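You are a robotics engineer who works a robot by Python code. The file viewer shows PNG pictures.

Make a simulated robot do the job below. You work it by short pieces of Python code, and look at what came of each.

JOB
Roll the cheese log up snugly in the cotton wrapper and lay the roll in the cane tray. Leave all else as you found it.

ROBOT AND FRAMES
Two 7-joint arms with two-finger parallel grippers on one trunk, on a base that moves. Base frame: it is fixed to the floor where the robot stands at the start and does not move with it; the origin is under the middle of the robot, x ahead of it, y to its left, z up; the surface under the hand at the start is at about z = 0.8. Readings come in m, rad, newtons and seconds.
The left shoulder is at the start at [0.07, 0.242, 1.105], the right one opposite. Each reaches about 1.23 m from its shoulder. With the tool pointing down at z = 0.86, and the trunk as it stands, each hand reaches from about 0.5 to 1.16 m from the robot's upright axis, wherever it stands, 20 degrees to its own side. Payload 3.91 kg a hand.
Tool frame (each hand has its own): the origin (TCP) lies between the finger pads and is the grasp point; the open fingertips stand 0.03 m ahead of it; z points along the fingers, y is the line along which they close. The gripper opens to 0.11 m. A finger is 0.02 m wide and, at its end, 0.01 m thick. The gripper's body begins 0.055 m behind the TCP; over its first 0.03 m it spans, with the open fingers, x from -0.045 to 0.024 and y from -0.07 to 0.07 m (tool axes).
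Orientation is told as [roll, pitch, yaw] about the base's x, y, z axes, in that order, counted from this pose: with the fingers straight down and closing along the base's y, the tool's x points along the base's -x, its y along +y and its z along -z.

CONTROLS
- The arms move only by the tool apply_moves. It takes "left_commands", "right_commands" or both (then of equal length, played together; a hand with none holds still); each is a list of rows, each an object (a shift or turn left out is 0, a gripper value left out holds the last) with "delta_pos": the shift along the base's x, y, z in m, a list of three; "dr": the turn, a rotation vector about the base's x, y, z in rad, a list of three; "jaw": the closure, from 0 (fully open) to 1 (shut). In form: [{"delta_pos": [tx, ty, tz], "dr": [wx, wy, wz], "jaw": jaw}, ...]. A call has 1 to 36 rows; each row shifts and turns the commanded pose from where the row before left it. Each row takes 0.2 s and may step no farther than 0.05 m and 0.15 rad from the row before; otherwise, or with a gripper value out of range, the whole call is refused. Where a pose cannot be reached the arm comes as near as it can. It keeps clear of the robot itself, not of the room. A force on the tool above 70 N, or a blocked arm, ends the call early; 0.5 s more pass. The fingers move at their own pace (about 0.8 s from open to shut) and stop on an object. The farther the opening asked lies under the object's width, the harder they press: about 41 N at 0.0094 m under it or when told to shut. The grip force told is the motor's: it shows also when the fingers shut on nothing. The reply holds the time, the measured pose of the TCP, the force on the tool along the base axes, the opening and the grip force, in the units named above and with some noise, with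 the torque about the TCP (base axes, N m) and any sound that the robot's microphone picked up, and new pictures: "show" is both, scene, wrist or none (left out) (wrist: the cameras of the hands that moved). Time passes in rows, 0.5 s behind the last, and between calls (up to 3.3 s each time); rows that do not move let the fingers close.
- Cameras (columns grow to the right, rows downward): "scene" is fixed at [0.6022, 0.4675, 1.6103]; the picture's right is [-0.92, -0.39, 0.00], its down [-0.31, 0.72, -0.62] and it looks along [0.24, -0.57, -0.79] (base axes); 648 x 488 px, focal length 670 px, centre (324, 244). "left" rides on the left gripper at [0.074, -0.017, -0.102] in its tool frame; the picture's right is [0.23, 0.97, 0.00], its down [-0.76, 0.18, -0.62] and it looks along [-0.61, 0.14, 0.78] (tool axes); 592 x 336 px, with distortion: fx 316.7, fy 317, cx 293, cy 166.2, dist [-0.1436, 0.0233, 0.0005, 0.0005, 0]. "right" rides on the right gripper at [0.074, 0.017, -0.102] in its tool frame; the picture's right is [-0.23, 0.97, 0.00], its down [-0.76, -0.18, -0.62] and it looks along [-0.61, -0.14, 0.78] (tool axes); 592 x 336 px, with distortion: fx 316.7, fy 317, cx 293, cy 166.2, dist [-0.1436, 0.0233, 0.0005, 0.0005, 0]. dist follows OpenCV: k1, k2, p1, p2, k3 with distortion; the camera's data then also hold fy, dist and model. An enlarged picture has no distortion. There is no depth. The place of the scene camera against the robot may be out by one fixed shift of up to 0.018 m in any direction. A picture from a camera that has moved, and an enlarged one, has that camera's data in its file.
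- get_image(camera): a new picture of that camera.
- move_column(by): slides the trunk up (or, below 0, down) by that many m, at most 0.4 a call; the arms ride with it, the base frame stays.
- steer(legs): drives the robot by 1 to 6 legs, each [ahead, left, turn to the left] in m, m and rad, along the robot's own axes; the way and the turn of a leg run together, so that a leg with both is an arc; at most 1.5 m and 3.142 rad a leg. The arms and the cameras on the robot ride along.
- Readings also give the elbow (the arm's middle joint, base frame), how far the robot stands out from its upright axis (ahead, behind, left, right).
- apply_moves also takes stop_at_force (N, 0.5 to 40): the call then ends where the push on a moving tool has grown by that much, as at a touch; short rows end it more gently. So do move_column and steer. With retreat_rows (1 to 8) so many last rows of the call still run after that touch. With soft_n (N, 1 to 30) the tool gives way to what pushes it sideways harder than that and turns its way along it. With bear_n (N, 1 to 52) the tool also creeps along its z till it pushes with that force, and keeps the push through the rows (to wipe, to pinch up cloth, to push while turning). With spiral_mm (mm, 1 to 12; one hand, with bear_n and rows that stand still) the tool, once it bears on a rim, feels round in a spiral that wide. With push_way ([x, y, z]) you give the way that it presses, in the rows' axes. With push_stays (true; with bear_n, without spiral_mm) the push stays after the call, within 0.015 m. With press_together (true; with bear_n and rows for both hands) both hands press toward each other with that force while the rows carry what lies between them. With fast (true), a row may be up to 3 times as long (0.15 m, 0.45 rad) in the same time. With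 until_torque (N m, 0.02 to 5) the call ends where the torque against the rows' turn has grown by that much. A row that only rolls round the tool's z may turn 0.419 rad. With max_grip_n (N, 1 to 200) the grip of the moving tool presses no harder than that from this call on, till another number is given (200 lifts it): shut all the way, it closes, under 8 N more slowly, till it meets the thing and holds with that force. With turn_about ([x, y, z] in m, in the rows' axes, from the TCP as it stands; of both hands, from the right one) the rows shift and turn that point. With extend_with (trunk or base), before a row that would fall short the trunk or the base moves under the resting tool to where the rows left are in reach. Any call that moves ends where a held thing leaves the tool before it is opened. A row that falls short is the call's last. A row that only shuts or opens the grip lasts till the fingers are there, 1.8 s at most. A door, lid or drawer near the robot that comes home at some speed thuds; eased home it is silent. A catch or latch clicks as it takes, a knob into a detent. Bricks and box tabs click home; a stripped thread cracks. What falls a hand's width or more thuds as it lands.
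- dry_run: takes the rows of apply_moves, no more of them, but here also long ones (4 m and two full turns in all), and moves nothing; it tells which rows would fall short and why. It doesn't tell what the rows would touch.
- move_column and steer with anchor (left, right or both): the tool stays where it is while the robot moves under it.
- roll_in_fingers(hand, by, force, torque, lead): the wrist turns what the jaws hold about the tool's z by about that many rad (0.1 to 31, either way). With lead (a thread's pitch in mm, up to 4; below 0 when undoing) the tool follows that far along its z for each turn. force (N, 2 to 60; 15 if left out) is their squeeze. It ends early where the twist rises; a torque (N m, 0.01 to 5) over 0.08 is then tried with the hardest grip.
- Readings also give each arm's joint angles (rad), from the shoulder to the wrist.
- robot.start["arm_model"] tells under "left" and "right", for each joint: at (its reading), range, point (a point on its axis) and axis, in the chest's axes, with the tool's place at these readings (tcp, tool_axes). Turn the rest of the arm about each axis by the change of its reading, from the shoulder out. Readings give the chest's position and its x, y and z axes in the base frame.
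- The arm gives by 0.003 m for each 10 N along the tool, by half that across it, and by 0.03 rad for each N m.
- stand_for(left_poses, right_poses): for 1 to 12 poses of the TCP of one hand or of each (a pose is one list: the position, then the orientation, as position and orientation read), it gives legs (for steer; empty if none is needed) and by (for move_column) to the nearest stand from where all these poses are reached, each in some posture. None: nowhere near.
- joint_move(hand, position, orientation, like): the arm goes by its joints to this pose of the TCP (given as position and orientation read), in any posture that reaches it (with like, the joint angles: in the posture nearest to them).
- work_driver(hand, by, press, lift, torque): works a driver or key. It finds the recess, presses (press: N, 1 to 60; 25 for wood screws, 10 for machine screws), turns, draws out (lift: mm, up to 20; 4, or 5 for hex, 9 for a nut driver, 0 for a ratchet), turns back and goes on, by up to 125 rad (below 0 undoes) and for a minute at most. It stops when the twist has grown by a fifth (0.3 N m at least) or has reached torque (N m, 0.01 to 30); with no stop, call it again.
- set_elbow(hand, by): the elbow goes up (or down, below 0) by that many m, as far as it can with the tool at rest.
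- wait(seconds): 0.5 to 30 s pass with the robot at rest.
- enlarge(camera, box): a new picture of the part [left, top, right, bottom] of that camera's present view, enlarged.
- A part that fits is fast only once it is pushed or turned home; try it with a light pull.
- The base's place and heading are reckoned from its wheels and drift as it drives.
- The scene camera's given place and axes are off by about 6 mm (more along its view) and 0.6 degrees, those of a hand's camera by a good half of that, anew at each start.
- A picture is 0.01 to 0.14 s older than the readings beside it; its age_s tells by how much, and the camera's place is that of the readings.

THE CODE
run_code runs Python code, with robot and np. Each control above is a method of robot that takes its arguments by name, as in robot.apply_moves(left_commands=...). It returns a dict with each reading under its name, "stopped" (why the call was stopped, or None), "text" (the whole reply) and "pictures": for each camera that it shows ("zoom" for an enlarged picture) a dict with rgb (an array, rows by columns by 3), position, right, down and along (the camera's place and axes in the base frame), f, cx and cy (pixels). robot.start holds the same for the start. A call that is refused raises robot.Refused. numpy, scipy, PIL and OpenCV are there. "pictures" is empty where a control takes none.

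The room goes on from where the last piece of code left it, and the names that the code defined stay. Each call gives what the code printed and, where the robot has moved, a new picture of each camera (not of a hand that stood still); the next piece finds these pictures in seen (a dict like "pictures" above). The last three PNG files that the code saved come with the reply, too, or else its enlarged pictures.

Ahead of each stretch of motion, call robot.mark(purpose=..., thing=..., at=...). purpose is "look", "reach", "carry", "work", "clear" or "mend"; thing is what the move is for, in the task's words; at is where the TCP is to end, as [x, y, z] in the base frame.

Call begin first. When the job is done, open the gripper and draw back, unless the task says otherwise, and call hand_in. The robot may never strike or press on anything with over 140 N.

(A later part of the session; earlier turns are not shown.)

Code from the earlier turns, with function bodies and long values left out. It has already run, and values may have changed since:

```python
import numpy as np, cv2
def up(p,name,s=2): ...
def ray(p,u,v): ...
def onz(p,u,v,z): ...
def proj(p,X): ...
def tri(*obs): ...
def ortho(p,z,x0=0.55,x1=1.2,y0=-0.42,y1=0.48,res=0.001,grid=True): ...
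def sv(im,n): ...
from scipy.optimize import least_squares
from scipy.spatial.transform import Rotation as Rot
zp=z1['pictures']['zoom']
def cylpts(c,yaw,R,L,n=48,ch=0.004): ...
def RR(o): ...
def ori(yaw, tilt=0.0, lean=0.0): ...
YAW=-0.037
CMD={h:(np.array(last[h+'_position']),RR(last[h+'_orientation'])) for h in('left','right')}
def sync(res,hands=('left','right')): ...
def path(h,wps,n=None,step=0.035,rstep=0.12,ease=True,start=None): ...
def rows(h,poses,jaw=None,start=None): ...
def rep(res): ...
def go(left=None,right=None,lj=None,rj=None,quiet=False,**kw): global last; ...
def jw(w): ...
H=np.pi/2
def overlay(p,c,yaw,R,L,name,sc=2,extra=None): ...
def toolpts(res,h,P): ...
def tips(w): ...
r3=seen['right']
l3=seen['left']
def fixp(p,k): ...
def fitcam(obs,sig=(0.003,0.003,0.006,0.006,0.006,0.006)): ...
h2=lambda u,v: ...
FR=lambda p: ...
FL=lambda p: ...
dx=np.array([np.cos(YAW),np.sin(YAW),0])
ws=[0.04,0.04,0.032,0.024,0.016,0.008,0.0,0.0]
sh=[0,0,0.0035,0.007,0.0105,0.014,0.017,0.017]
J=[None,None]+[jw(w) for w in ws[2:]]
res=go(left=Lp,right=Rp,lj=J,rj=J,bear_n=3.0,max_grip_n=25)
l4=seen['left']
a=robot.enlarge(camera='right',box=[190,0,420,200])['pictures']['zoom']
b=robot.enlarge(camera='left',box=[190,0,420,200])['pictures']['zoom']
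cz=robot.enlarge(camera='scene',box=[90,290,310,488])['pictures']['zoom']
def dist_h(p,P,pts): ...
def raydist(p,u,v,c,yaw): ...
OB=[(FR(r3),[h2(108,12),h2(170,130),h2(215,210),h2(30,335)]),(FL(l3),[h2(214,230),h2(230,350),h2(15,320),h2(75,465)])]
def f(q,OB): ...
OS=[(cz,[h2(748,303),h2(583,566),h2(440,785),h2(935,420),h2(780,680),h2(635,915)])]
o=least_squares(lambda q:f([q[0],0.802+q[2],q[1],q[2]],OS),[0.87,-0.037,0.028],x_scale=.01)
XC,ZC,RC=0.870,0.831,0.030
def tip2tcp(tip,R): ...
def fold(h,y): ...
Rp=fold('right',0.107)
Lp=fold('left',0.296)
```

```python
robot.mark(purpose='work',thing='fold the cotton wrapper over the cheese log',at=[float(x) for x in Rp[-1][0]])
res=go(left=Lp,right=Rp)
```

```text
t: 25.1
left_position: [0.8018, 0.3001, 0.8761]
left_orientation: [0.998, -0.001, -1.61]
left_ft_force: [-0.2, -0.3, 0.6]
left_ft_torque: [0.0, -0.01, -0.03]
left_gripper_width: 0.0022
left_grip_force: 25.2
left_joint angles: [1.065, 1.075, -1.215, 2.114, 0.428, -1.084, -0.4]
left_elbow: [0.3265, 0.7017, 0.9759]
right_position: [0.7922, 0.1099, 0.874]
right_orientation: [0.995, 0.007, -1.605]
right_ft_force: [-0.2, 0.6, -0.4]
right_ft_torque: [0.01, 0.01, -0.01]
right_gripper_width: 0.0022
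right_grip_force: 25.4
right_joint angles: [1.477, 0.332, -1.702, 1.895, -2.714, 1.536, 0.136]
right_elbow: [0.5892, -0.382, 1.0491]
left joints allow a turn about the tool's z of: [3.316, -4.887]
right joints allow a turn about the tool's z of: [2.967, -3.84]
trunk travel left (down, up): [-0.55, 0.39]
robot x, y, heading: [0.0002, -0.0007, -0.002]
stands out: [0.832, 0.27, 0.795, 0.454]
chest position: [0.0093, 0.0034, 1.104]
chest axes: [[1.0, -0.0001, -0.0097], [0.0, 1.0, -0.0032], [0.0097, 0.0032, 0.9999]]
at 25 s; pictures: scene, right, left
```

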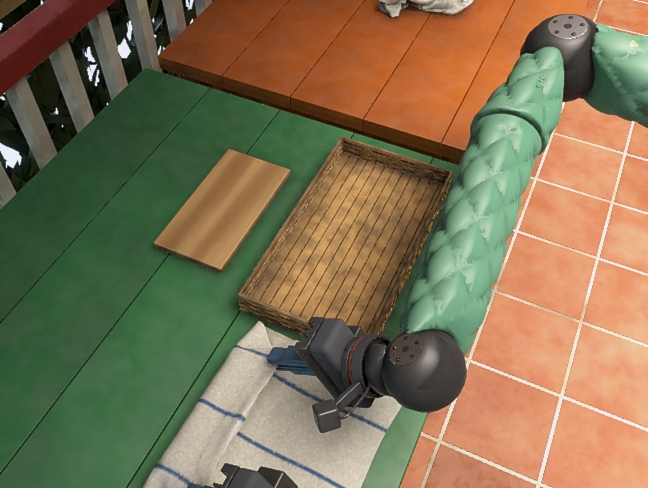

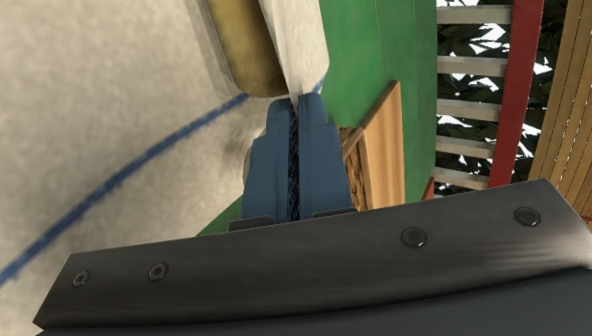

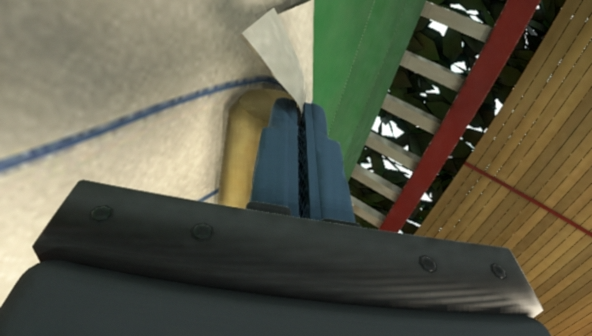

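```python
r5=seen['right'];l5=seen['left'];s5=seen['scene']
a=robot.enlarge(camera='right',box=[170,0,390,150])['pictures']['zoom'];b=robot.enlarge(camera='left',box=[170,0,390,220])['pictures']['zoom']
cz=robot.enlarge(camera='scene',box=[120,300,370,488])['pictures']['zoom']
def big(p,n,sc=2): sv(cv2.resize(p['rgb'].astype(np.uint8),None,fx=sc,fy=sc,interpolation=cv2.INTER_CUBIC),n)
big(a,'a.png');big(b,'b.png');big(cz,'c.png')
```

```text
at 25 s; pictures: a.png, b.png, c.png
```

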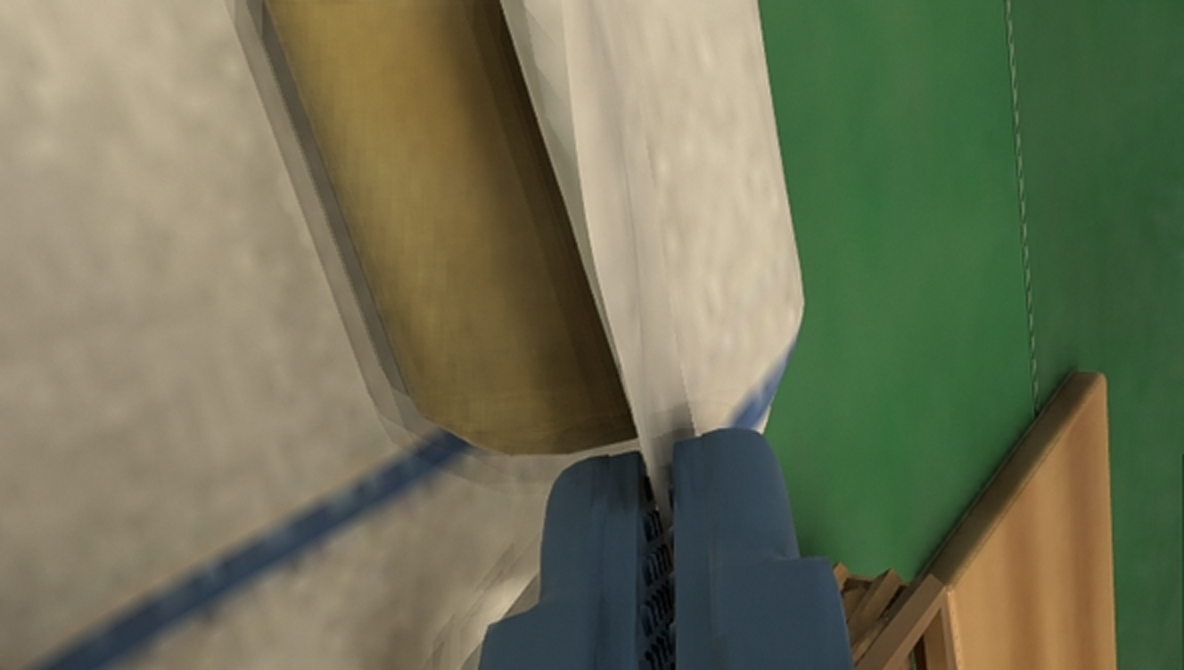

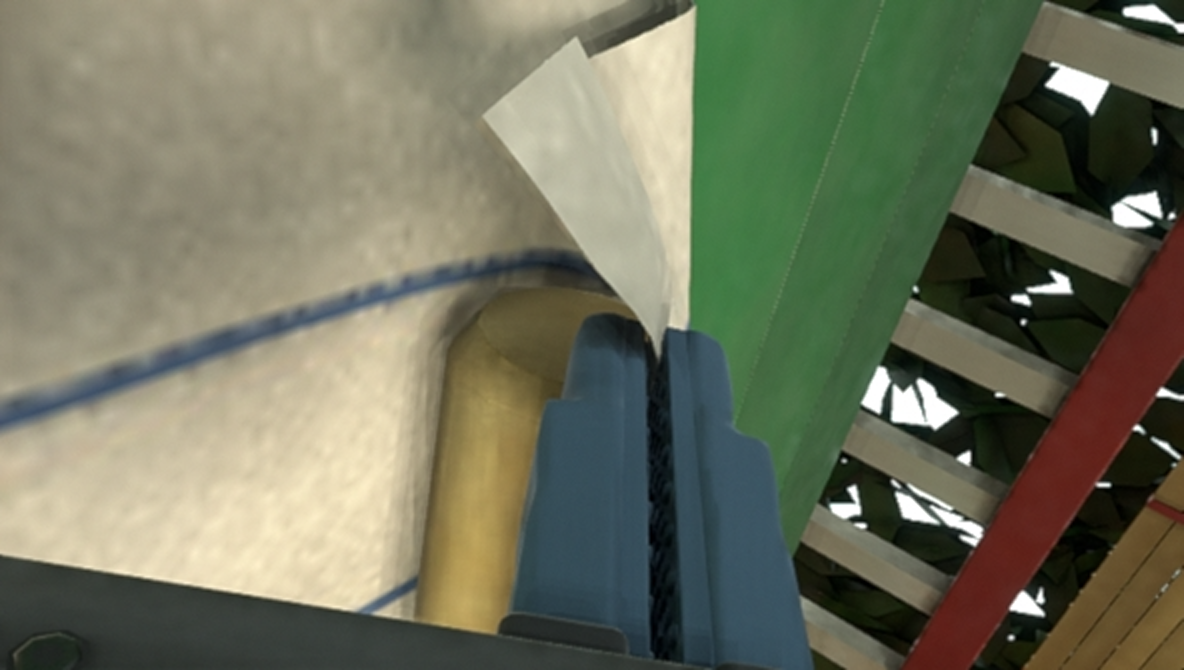

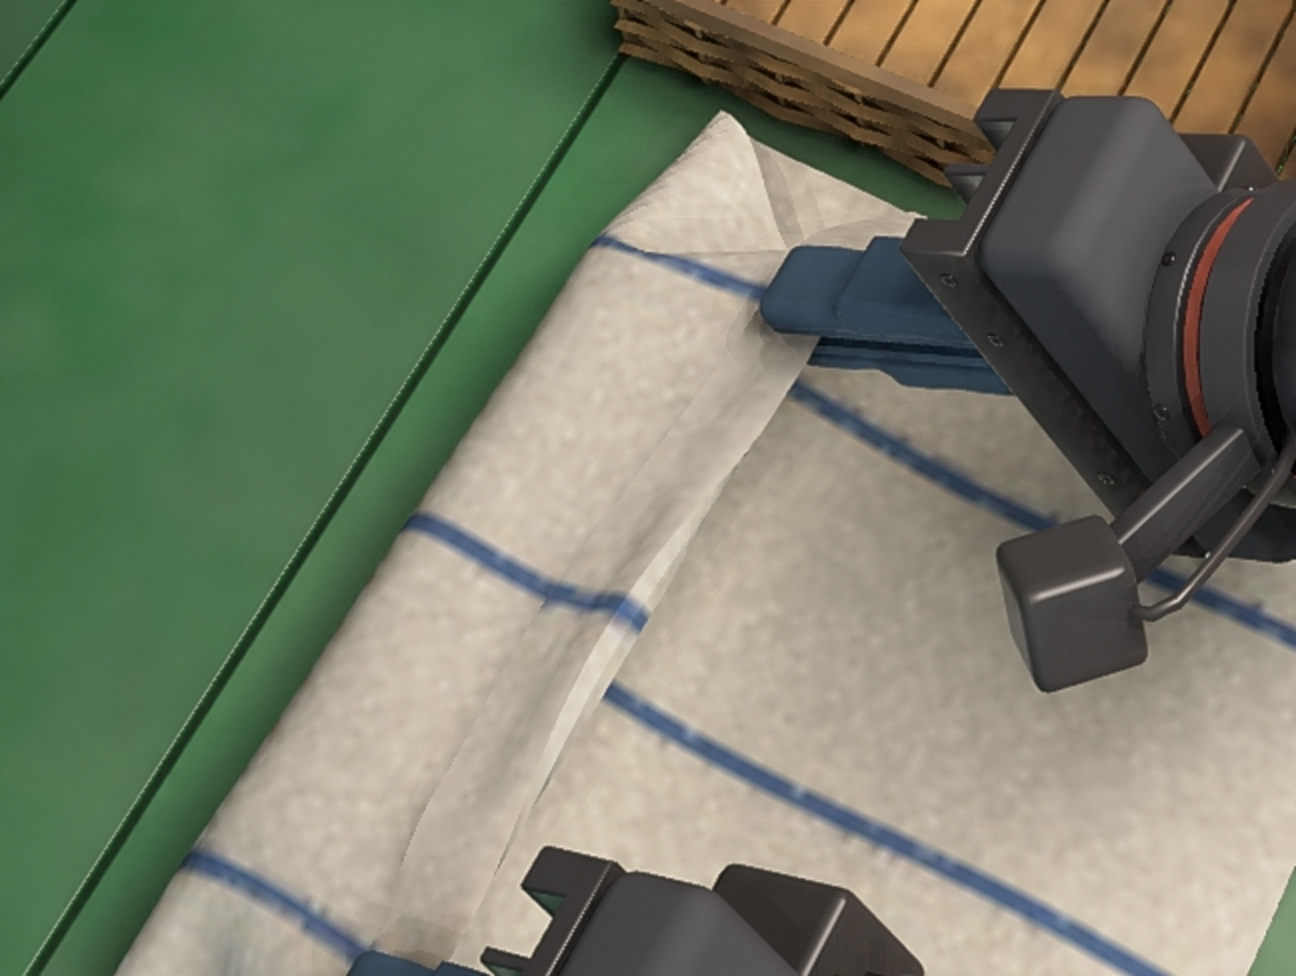

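```python
def xc_from(p,u,v,R,side,zc=0.8305,yaw=-0.04):
    # x of the axis at y=0.2 for a silhouette ray; side=+1: ray passes on the -x/under side
    o,d=ray(p,u,v);ax=np.array([-np.sin(yaw),np.cos(yaw),0]);n=np.cross(d,ax);n/=np.linalg.norm(n)
    if n[0]<0:n=-n
    c0=np.array([0,0.2,zc]);return round(float((side*R-(c0-o)@n)/n[0]),4)
print('scene far side',[xc_from(cz,*h2(u,v),0.031,-1) for u,v in((598,240),(408,520),(186,858))])
print('right near side',[xc_from(FR(a),*h2(u,v),0.0285,1) for u,v in((266,5),(410,390))],'far',[xc_from(FR(a),*h2(u,v),0.031,-1) for u,v in((760,5),(803,295))])
print('left near side',[xc_from(FL(b),*h2(u,v),0.0285,1) for u,v in((446,360),(418,610))])
print('crease mid',tri((cz,*h2(648,622)),(FR(a),*h2(505,3))))
print('hem edge scene',onz(cz,*h2(545,600),0.862),'crease',onz(cz,*h2(648,622),0.855))
sv(ortho(s5,0.85,0.6,1.0,0.0,0.4,0.0005),'a.png')
```

```text
scene far side [0.8543, 0.8572, 0.8588]
right near side [0.8511, 0.8513] far [0.8392, 0.8382]
left near side [0.8518, 0.8528]
crease mid (array([0.8262, 0.1767, 0.8385]), [0.0171, 0.0171])
hem edge scene [0.8399 0.2075 0.862 ] crease [0.8178 0.2006 0.855 ]
at 25 s; pictures: a.png
```

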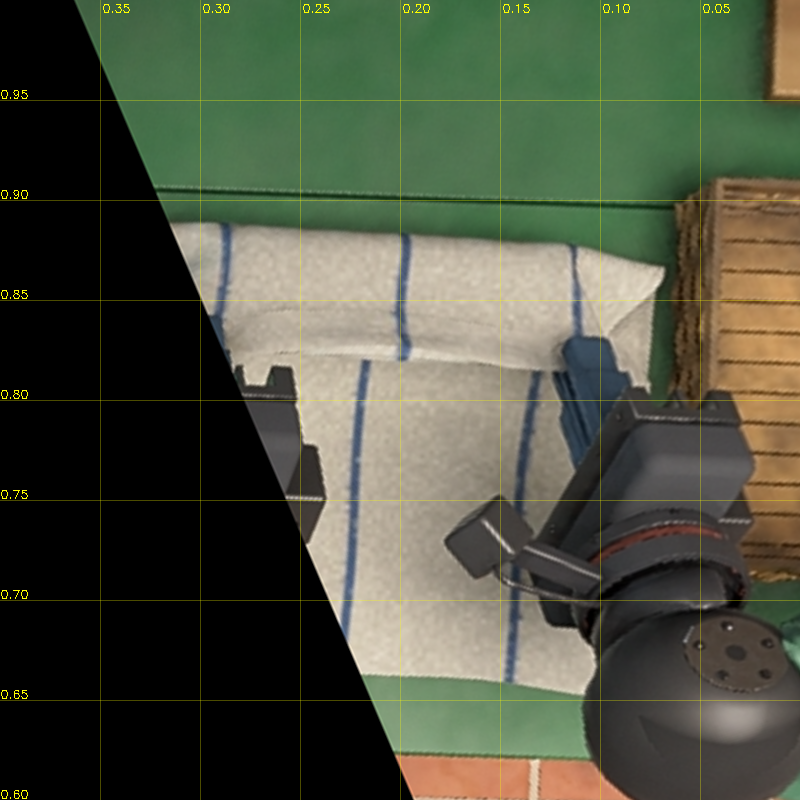

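```python
R1=ori(-H,-1.0);zt=R1.apply([0,0,-1])
def cont(h):
    p=CMD[h][0];out=[]
    for a_,b_ in((-0.006,-0.002),(-0.014,-0.006),(-0.022,-0.012),(-0.028,-0.018),(-0.030,-0.021)):
        out.append((p+dx*a_+[0,0,b_],R1))
    return out
Rp=cont('right');Lp=cont('left')
robot.mark(purpose='work',thing='fold the cotton wrapper over the cheese log',at=[float(x) for x in Rp[-1][0]])
res=go(left=Lp,right=Rp,quiet=True,show='both');rep(res)
pp=res['pictures'];sv(np.vstack([pp['right']['rgb'],pp['left']['rgb']]).astype(np.uint8),'a.png')
robot.mark(purpose='clear',thing='edge of the cotton wrapper',at=[float(x) for x in Rp[-1][0]-dx*0.04+[0,0,0.02]])
def rel(h):
    p=CMD[h][0];return [(p+dx*a_+[0,0,b_],R1) for a_,b_ in((0,0),(-0.001,0),(-0.008,0.001),(-0.018,0.004),(-0.03,0.01),(-0.04,0.02))]
res=go(left=rel('left'),right=rel('right'),lj=jw(0.022),rj=jw(0.022))
```

```text
t 26.7 stopped None
left [0.7708, 0.2996, 0.8546] [0.998, -0.001, -1.61] F [0.1, 0.0, -0.2] T [0.0, 0.02, -0.01] w 0.0022 g 25.5 q [1.033, 1.108, -1.241, 2.168, 0.372, -1.084, -0.346]
right [0.7631, 0.1106, 0.8528] [0.998, 0.005, -1.606] F [0.6, 0.3, 0.2] T [-0.01, 0.0, -0.02] w 0.0022 g 25.6 q [1.45, 0.328, -1.723, 1.943, -2.747, 1.578, 0.175]
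t: 28.9
left_position: [0.7297, 0.3017, 0.8743]
left_orientation: [0.994, -0.001, -1.608]
left_ft_force: [0.2, -0.2, -0.8]
left_ft_torque: [0.01, -0.02, -0.03]
left_gripper_width: 0.0219
left_grip_force: 0.1
left_joint angles: [1.031, 1.161, -1.227, 2.265, 0.384, -1.127, -0.326]
left_elbow: [0.2908, 0.7214, 0.986]
right_position: [0.7224, 0.112, 0.873]
right_orientation: [0.995, 0.006, -1.606]
right_ft_force: [0.3, 0.3, -0.1]
right_ft_torque: [0.0, -0.01, 0.0]
right_gripper_width: 0.0222
right_grip_force: 0.0
right_joint angles: [1.515, 0.319, -1.763, 2.03, -2.695, 1.635, 0.248]
right_elbow: [0.594, -0.3785, 1.0664]
left joints allow a turn about the tool's z of: [3.316, -4.712]
right joints allow a turn about the tool's z of: [2.967, -4.014]
trunk travel left (down, up): [-0.55, 0.39]
robot x, y, heading: [0.0002, -0.0007, -0.002]
stands out: [0.767, 0.27, 0.815, 0.45]
chest position: [0.0089, 0.0038, 1.1043]
chest axes: [[1.0, -0.0002, -0.0086], [0.0002, 1.0, -0.0031], [0.0086, 0.0031, 1.0]]
at 29 s; pictures: scene, right, left, a.png
```

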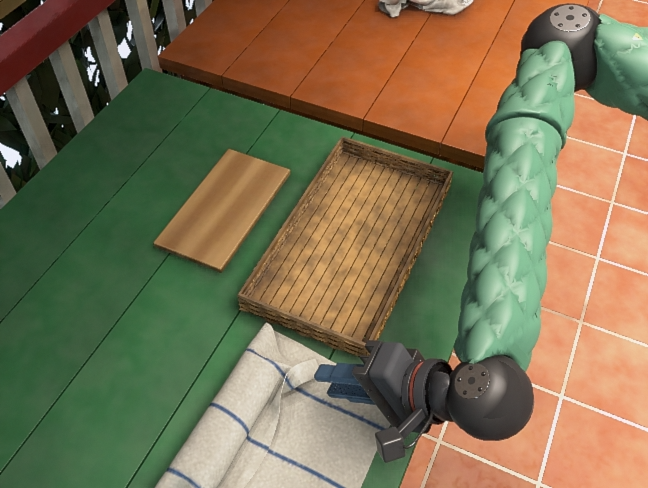

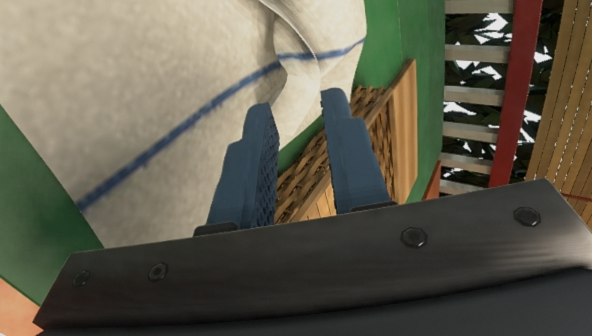

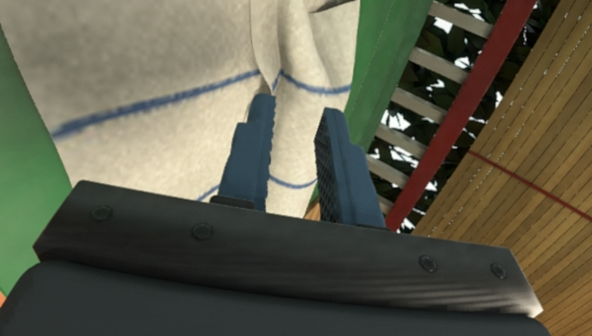

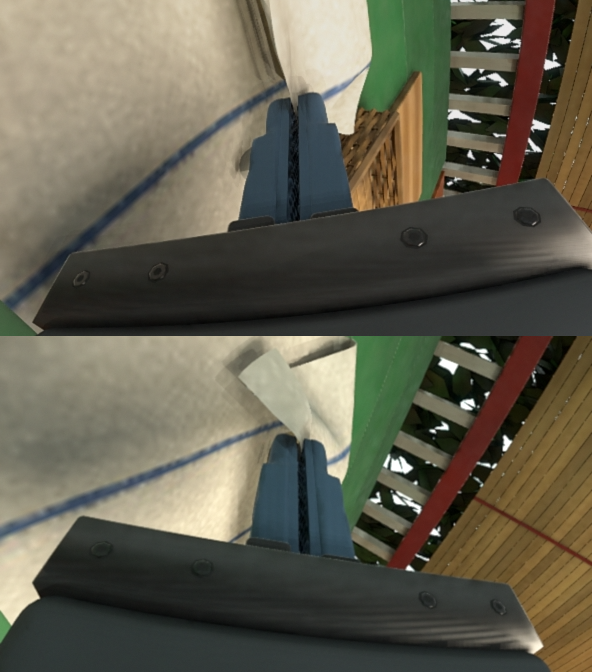

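```python
r6=seen['right'];l6=seen['left'];s6=seen['scene']
a=robot.enlarge(camera='right',box=[170,0,410,150])['pictures']['zoom'];b=robot.enlarge(camera='left',box=[150,0,400,220])['pictures']['zoom']
cz=robot.enlarge(camera='scene',box=[140,310,380,488])['pictures']['zoom']
big(a,'a.png');big(b,'b.png');big(cz,'c.png')
```

```text
at 29 s; pictures: a.png, b.png, c.png
```

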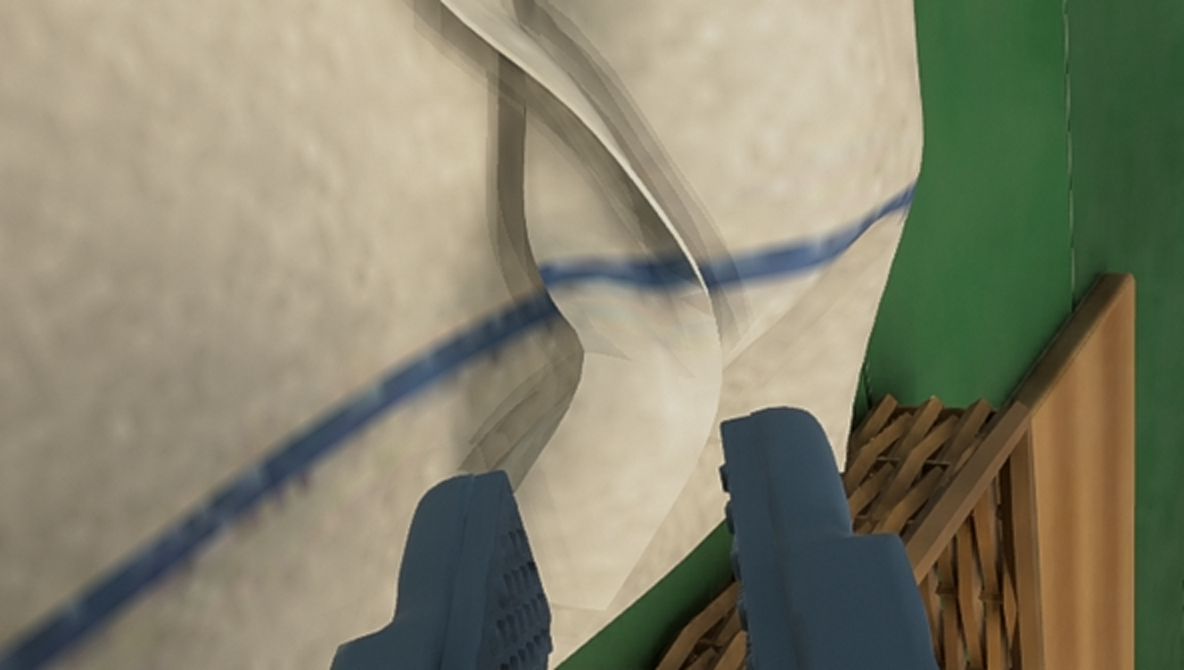

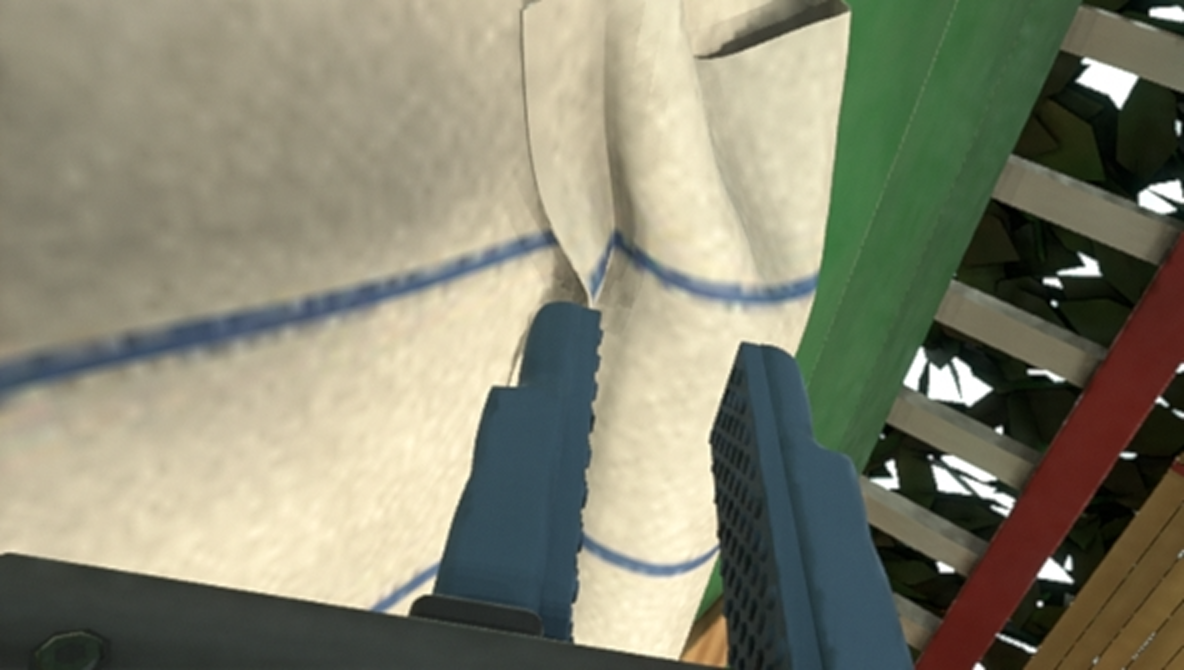

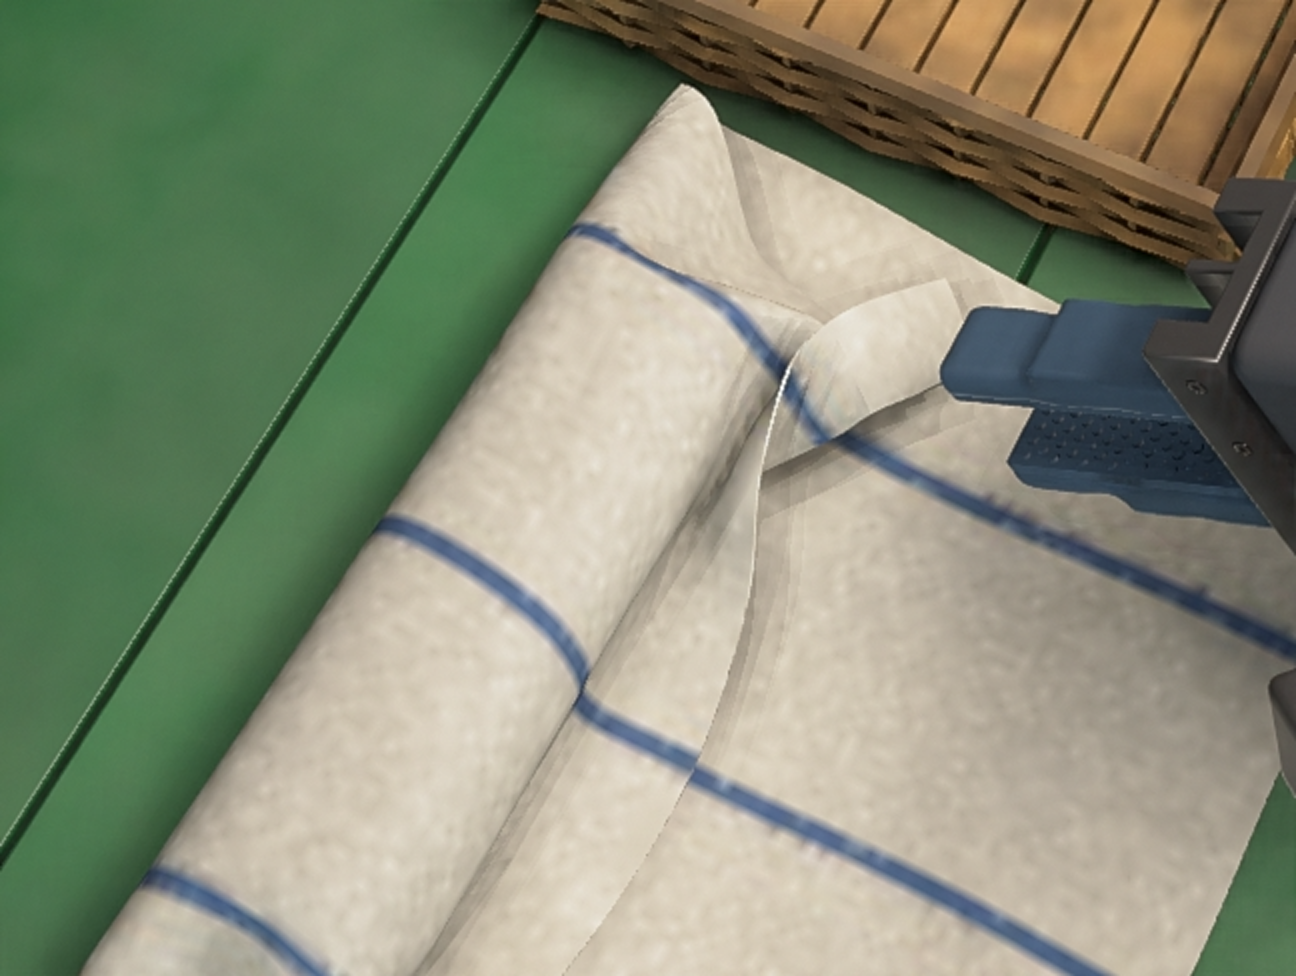

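```python
print('scene far side',[xc_from(cz,*h2(u,v),0.031,-1) for u,v in((568,232),(376,526),(143,878))])
print('hem edge',onz(cz,*h2(697,772),0.804),'corner',onz(cz,*h2(582,700),0.805))
print('right hem',tri((cz,*h2(828,438)),(FR(a),*h2(542,272))),tri((cz,*h2(785,378)),(FR(a),*h2(704,275))),tri((cz,*h2(946,279)),(FR(a),*h2(608,610))))
print('left hem',onz(FL(b),*h2(615,235),0.805),onz(FL(b),*h2(553,240),0.803))
sv(ortho(s6,0.803,0.6,1.0,0.0,0.4,0.0005),'a.png')
TILT=-np.radians(60);RS=ori(0,TILT);zt=RS.apply([0,0,-1]);xt=RS.apply([-1,0,0]);ez=np.array([0,0,1.]);dy=np.array([-np.sin(YAW),np.cos(YAW),0])
RT=0.031;RB=0.0305
def cen(x): return np.array([x,0.198-np.tan(YAW)*0+ (x-0.87)*np.tan(YAW),0.831])
def face(C,d,gap=0.):   # finger's side face on the roll, d from the tip
    return C-xt*(RT+gap)+d*zt-0.03*zt-0.01*xt
def corner(C,phi,gap=0.):
    return C+(RT+gap)*(np.sin(phi)*dx+np.cos(phi)*ez)-0.03*zt-0.01*xt
C=cen(0.832);print(zt,xt,C,face(C,0.018),face(cen(0.862),0.049),corner(cen(0.68),-0.6))
Rp=path('right',[((0.735,0.135,0.895),ori(-1.05,-1.02)),((0.775,0.185,0.907),ori(-0.3,-1.04)),(face(C,-0.002,0.017),RS),(face(C,0.018,0.005),RS)])
RL=Rot.from_euler('z',-0.5)*R1
Lp=path('left',[((0.722,0.36,0.895),Rot.from_euler('z',-0.15)*R1),((0.73,0.46,0.915),RL)],n=len(Rp)-5);Lp+= [Lp[-1]]*5
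print(len(Rp),robot.dry_run(left_commands=rows('left',Lp),right_commands=rows('right',Rp))['text'])
T=Rp+[(face(cen(0.862),0.049),RS),(corner(cen(0.78),-0.6),RS),(corner(cen(0.68),-0.6),RS)]
print(robot.dry_run(right_commands=rows('right',T))['text'])
```

```text
scene far side [0.8396, 0.8417, 0.8446]
hem edge [0.7868 0.2064 0.804 ] corner [0.8185 0.2017 0.805 ]
right hem (array([0.7912, 0.1216, 0.815 ]), [0.0022, 0.0022]) (array([0.8022, 0.1178, 0.8339]), [0.004, 0.004]) (array([0.7801, 0.0725, 0.8189]), [0.0033, 0.0033])
left hem [0.8223 0.2858 0.805 ] [0.7988 0.2897 0.803 ]
[ 0.8654 -0.032  -0.5   ] [-0.4997  0.0185 -0.866 ] [0.832  0.1994 0.831 ] [0.8421 0.199  0.8725] [0.8989 0.1969 0.857 ] [0.6415 0.2065 0.8802]
16 every row is in reach
every row is in reach
at 29 s; pictures: scene, a.png
```

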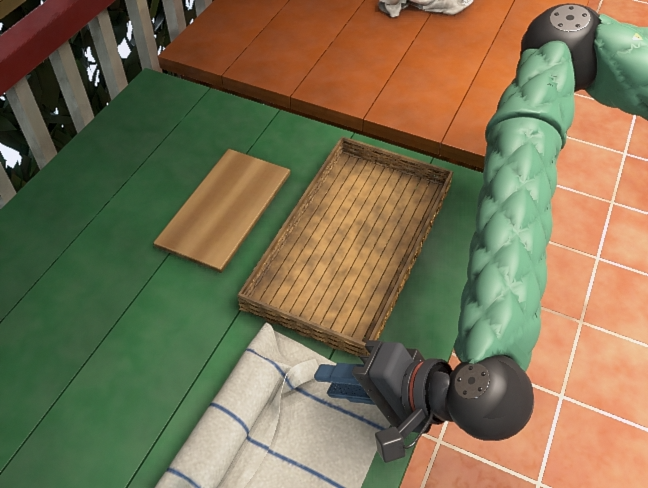

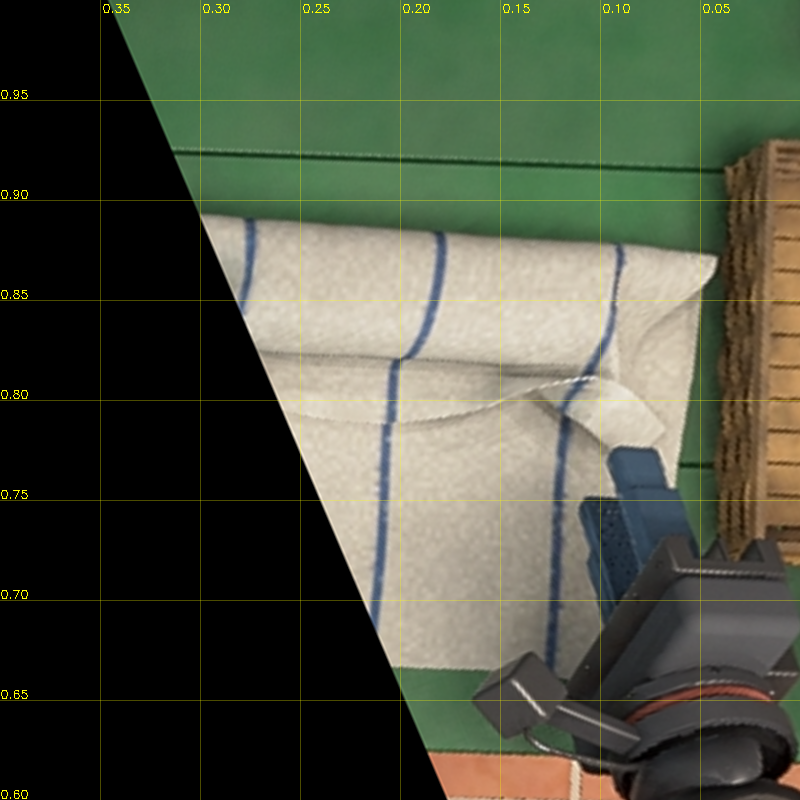

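```python
RT=0.030;RB=0.0295
C=cen(0.838)
Rp=path('right',[((0.737,0.135,0.895),ori(-1.05,-1.02)),((0.78,0.185,0.907),ori(-0.3,-1.04)),(face(C,-0.006,0.017),RS),(face(C,0.010,0.005),RS)])
Lp=path('left',[((0.722,0.36,0.895),Rot.from_euler('z',-0.15)*R1),((0.73,0.46,0.915),RL)],n=8);Lp+= [Lp[-1]]*(len(Rp)-8)
robot.mark(purpose='reach',thing='top of the cheese log in the cotton wrapper',at=[float(x) for x in Rp[-1][0]])
res=go(left=Lp,right=Rp,rj=[None,None]+[jw(0.095)]*(len(Rp)-2))
```

```text
t: 32.6
left_position: [0.7307, 0.46, 0.9142]
left_orientation: [0.997, -0.003, -2.107]
left_ft_force: [0.2, -0.6, 0.2]
left_ft_torque: [0.02, 0.01, 0.0]
left_gripper_width: 0.0219
left_grip_force: 0.1
left_joint angles: [1.127, 1.484, -1.265, 2.063, 1.388, -0.469, -1.477]
left_elbow: [0.1465, 0.7794, 1.0801]
right_position: [0.8431, 0.1991, 0.879]
right_orientation: [0.004, -1.04, -0.04]
right_ft_force: [0.5, -1.3, -0.5]
right_ft_torque: [-0.03, -0.02, -0.01]
right_gripper_width: 0.0952
right_grip_force: 0.0
right_joint angles: [1.854, 0.024, -2.128, 1.663, -2.435, 1.26, -1.093]
right_elbow: [0.5974, -0.2251, 1.2371]
left joints allow a turn about the tool's z of: [1.396, -4.363]
right joints allow a turn about the tool's z of: [4.538, -2.269]
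trunk travel left (down, up): [-0.55, 0.39]
robot x, y, heading: [0.0002, -0.0007, -0.002]
stands out: [0.876, 0.27, 0.868, 0.321]
chest position: [0.0092, 0.0051, 1.1054]
chest axes: [[1.0, -0.0001, -0.0088], [0.0, 1.0, -0.0052], [0.0088, 0.0052, 0.9999]]
at 33 s; pictures: scene, right, left
```

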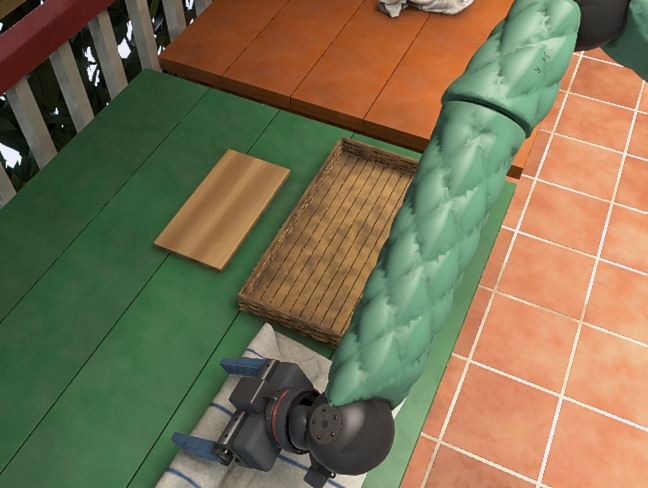

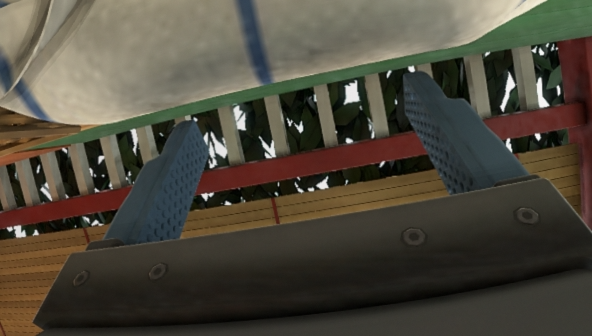

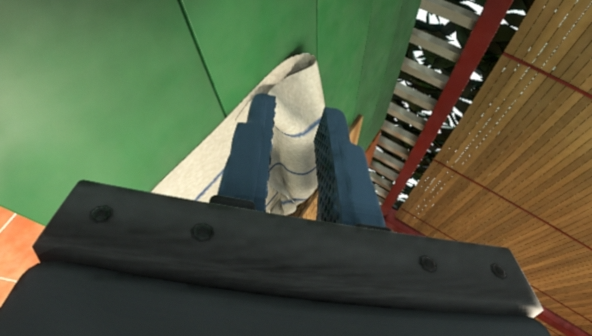

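```python
r7=seen['right'];l7=seen['left'];s7=seen['scene']
print(FR(r7)['position'])
for u,v in((140,122),(270,85),(400,58)):
    o,d=ray(FR(r7),u,v);print(o+d*(0.838-o[0])/d[0])
print('tips',toolpts(res,'right',tips(0.095)))
print('table far edge', [ (lambda o,d:o+d*(0.80-o[2])/d[2])(*ray(FR(r7),u,v)) for u,v in((220,108),(400,68))])
a=robot.enlarge(camera='left',box=[190,30,390,230])['pictures']['zoom']
big(a,'a.png')
# log end face from earlier pictures, rectified in the x-z plane
def xz(p,y,x0,x1,z0=0.785,z1=0.885,res=0.0002):
    xs=np.arange(x0,x1,res);zs=np.arange(z1,z0,-res);X,Z=np.meshgrid(xs,zs)
    uv=proj(p,np.stack([X,np.full_like(X,y),Z],-1).reshape(-1,3)).reshape(*X.shape,2).astype(np.float32)
    im=np.ascontiguousarray(cv2.remap(p['rgb'].astype(np.uint8),uv[...,0],uv[...,1],cv2.INTER_CUBIC))
    for z in np.arange(0.79,z1,0.01): i=int((z1-z)/res);cv2.line(im,(0,i),(12,i),(255,0,0),1);cv2.putText(im,'%.2f'%z,(14,i+4),0,0.4,(255,0,0),1)
    for x in np.arange(np.ceil(x0*100)/100,x1,0.01): j=int((x-x0)/res);cv2.line(im,(j,0),(j,12),(255,0,0),1);cv2.putText(im,'%.2f'%x,(j-14,24),0,0.35,(255,0,0),1)
    return im
sv(np.hstack([xz(zp,-0.041,0.975,1.075),xz(FL(l4),0.281,0.825,0.925)]),'b.png')
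```

```text
[0.7257 0.2179 0.8681]
[0.838  0.1394 0.8546]
[0.838  0.1946 0.8528]
[0.838  0.2404 0.853 ]
tips [[0.8656 0.2459 0.8553]
 [0.8622 0.1509 0.8551]
 [0.8757 0.2455 0.8725]
 [0.8723 0.1505 0.8723]]
table far edge [array([ 1.4043, -0.0457,  0.8   ]), array([1.3772, 0.3448, 0.8   ])]
at 33 s; pictures: a.png, b.png
```

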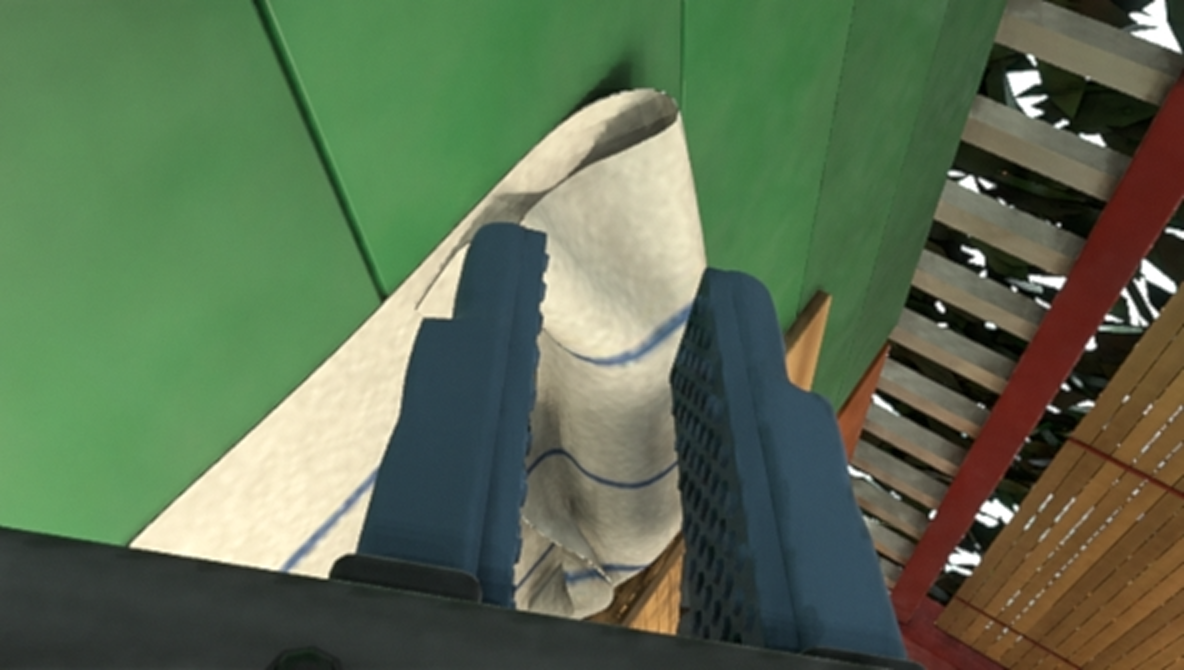

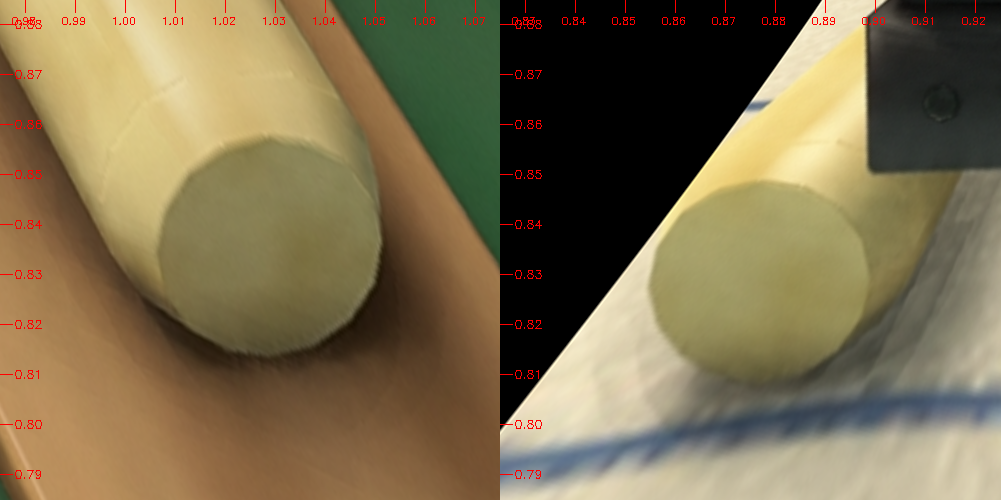

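```python
p=CMD['right'][0]
robot.mark(purpose='reach',thing='top of the cheese log in the cotton wrapper',at=[float(x) for x in p+xt*0.01])
ps=[(p+(xt*0.6-ez*0.4)*0.003*(i+1),RS) for i in range(6)]
res=go(right=ps,stop_at_force=3.0)
print(toolpts(res,'right',tips(0.095)))
```

```text
t: 34.1
left_position: [0.7306, 0.4602, 0.914]
left_orientation: [0.997, -0.003, -2.107]
left_ft_force: [0.0, 0.6, 0.6]
left_ft_torque: [0.02, -0.02, 0.0]
left_gripper_width: 0.0219
left_grip_force: 0.1
left_joint angles: [1.127, 1.484, -1.265, 2.063, 1.389, -0.469, -1.478]
left_elbow: [0.1465, 0.7794, 1.0801]
right_position: [0.8399, 0.2, 0.8692]
right_orientation: [0.005, -1.041, -0.044]
right_ft_force: [0.2, 0.1, 0.5]
right_ft_torque: [-0.01, 0.01, 0.0]
right_gripper_width: 0.0855
right_grip_force: 0.0
right_joint angles: [1.843, 0.023, -2.133, 1.665, -2.447, 1.265, -1.08]
right_elbow: [0.5984, -0.2215, 1.232]
right joints allow a turn about the tool's z of: [4.538, -2.269]
trunk travel left (down, up): [-0.55, 0.39]
robot x, y, heading: [0.0002, -0.0007, -0.002]
stands out: [0.873, 0.27, 0.868, 0.32]
chest position: [0.009, 0.0052, 1.1053]
chest axes: [[1.0, 0.0, -0.0086], [0.0, 1.0, -0.0053], [0.0086, 0.0053, 0.9999]]
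stopped in row 5 (right hand): the force on the tool changed by as much as was asked; the commanded pose now lies on the row's line, as far along as the tool got
[[0.8626 0.2467 0.8455]
 [0.8588 0.1518 0.8453]
 [0.8727 0.2463 0.8628]
 [0.8689 0.1513 0.8625]]
at 34 s; pictures: scene, right
```

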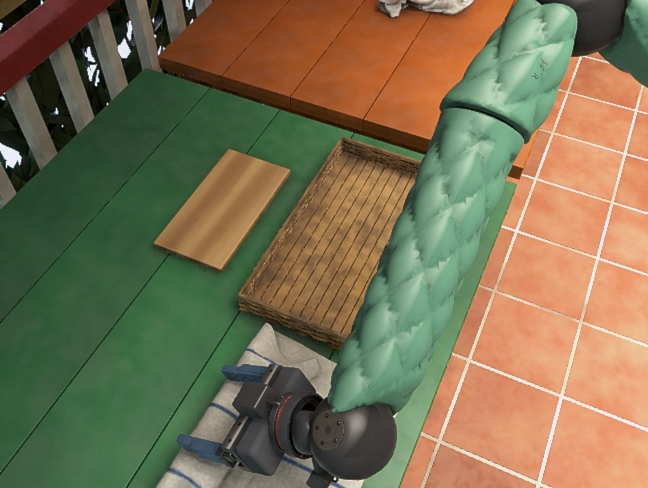

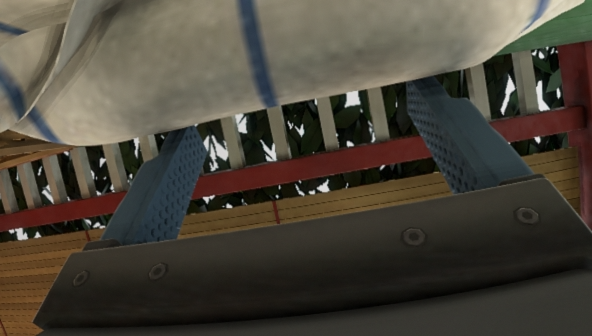

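```python
p=CMD['right'][0].copy();Rc=CMD['right'][1]
ds=[0,0.002,0.007,0.014,0.021,0.028,0.033,0.036]
ps=[(p+(dx+zt)*a_,Rc) for a_ in ds]
robot.mark(purpose='work',thing='roll the cheese log back to tuck the edge of the cotton wrapper',at=[float(x) for x in ps[-1][0]])
res=go(right=ps,bear_n=4.0,push_way=[0,0,-1],show='both');sync(res,['right'])
print(ps[-1][0])
```

```text
t: 36.3
left_position: [0.7305, 0.4602, 0.9142]
left_orientation: [0.997, -0.003, -2.107]
left_ft_force: [-0.1, 0.2, 0.5]
left_ft_torque: [0.02, 0.0, -0.02]
left_gripper_width: 0.0219
left_grip_force: 0.0
left_joint angles: [1.127, 1.484, -1.265, 2.063, 1.388, -0.469, -1.477]
left_elbow: [0.1465, 0.7794, 1.0801]
right_position: [0.9064, 0.1965, 0.8458]
right_orientation: [0.004, -1.04, -0.042]
right_ft_force: [-0.3, 0.1, -0.3]
right_ft_torque: [0.01, 0.01, -0.03]
right_gripper_width: 0.0954
right_grip_force: 0.0
right_joint angles: [1.789, 0.007, -2.155, 1.501, -2.461, 1.157, -1.147]
right_elbow: [0.601, -0.213, 1.2016]
right joints allow a turn about the tool's z of: [4.538, -2.094]
trunk travel left (down, up): [-0.55, 0.39]
robot x, y, heading: [0.0002, -0.0007, -0.002]
stands out: [0.939, 0.27, 0.868, 0.319]
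chest position: [0.0093, 0.0053, 1.1053]
chest axes: [[1.0, -0.0001, -0.0088], [0.0, 1.0, -0.0053], [0.0088, 0.0053, 0.9999]]
[0.907  0.1975 0.8512]
at 36 s; pictures: scene, right
```

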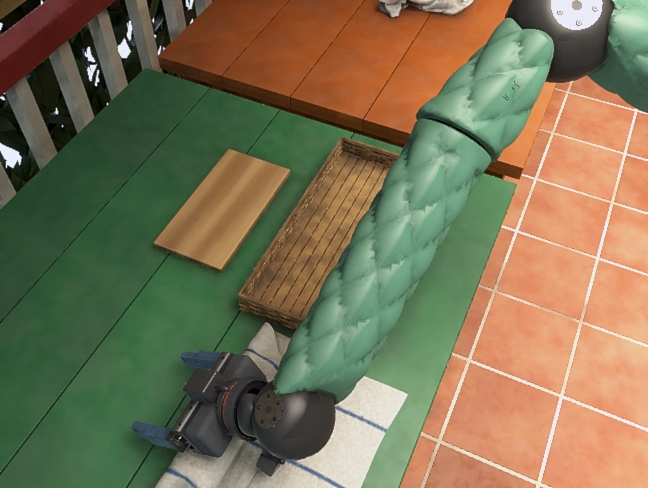

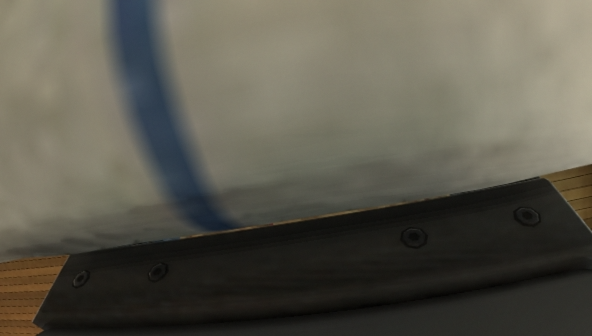

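```python
print(res['text'][-400:])
a=robot.enlarge(camera='left',box=[190,30,390,230])['pictures']['zoom']
cz=robot.enlarge(camera='scene',box=[120,310,360,488])['pictures']['zoom']
big(a,'a.png');big(cz,'b.png')
print(FR(seen['right'])['position'],toolpts(res,'right',[[0.024,0,-0.055],[0.01,0,0.03]]))
```

```text
07, -2.155, 1.501, -2.461, 1.157, -1.147]
right_elbow: [0.601, -0.213, 1.2016]
right joints allow a turn about the tool's z of: [4.538, -2.094]
trunk travel left (down, up): [-0.55, 0.39]
robot x, y, heading: [0.0002, -0.0007, -0.002]
stands out: [0.939, 0.27, 0.868, 0.319]
chest position: [0.0093, 0.0053, 1.1053]
chest axes: [[1.0, -0.0001, -0.0088], [0.0, 1.0, -0.0053], [0.0088, 0.0053, 0.9999]]
[0.7894 0.2159 0.8347] [[0.8469 0.1988 0.8529]
 [0.9272 0.1957 0.822 ]]
at 36 s; pictures: a.png, b.png
```

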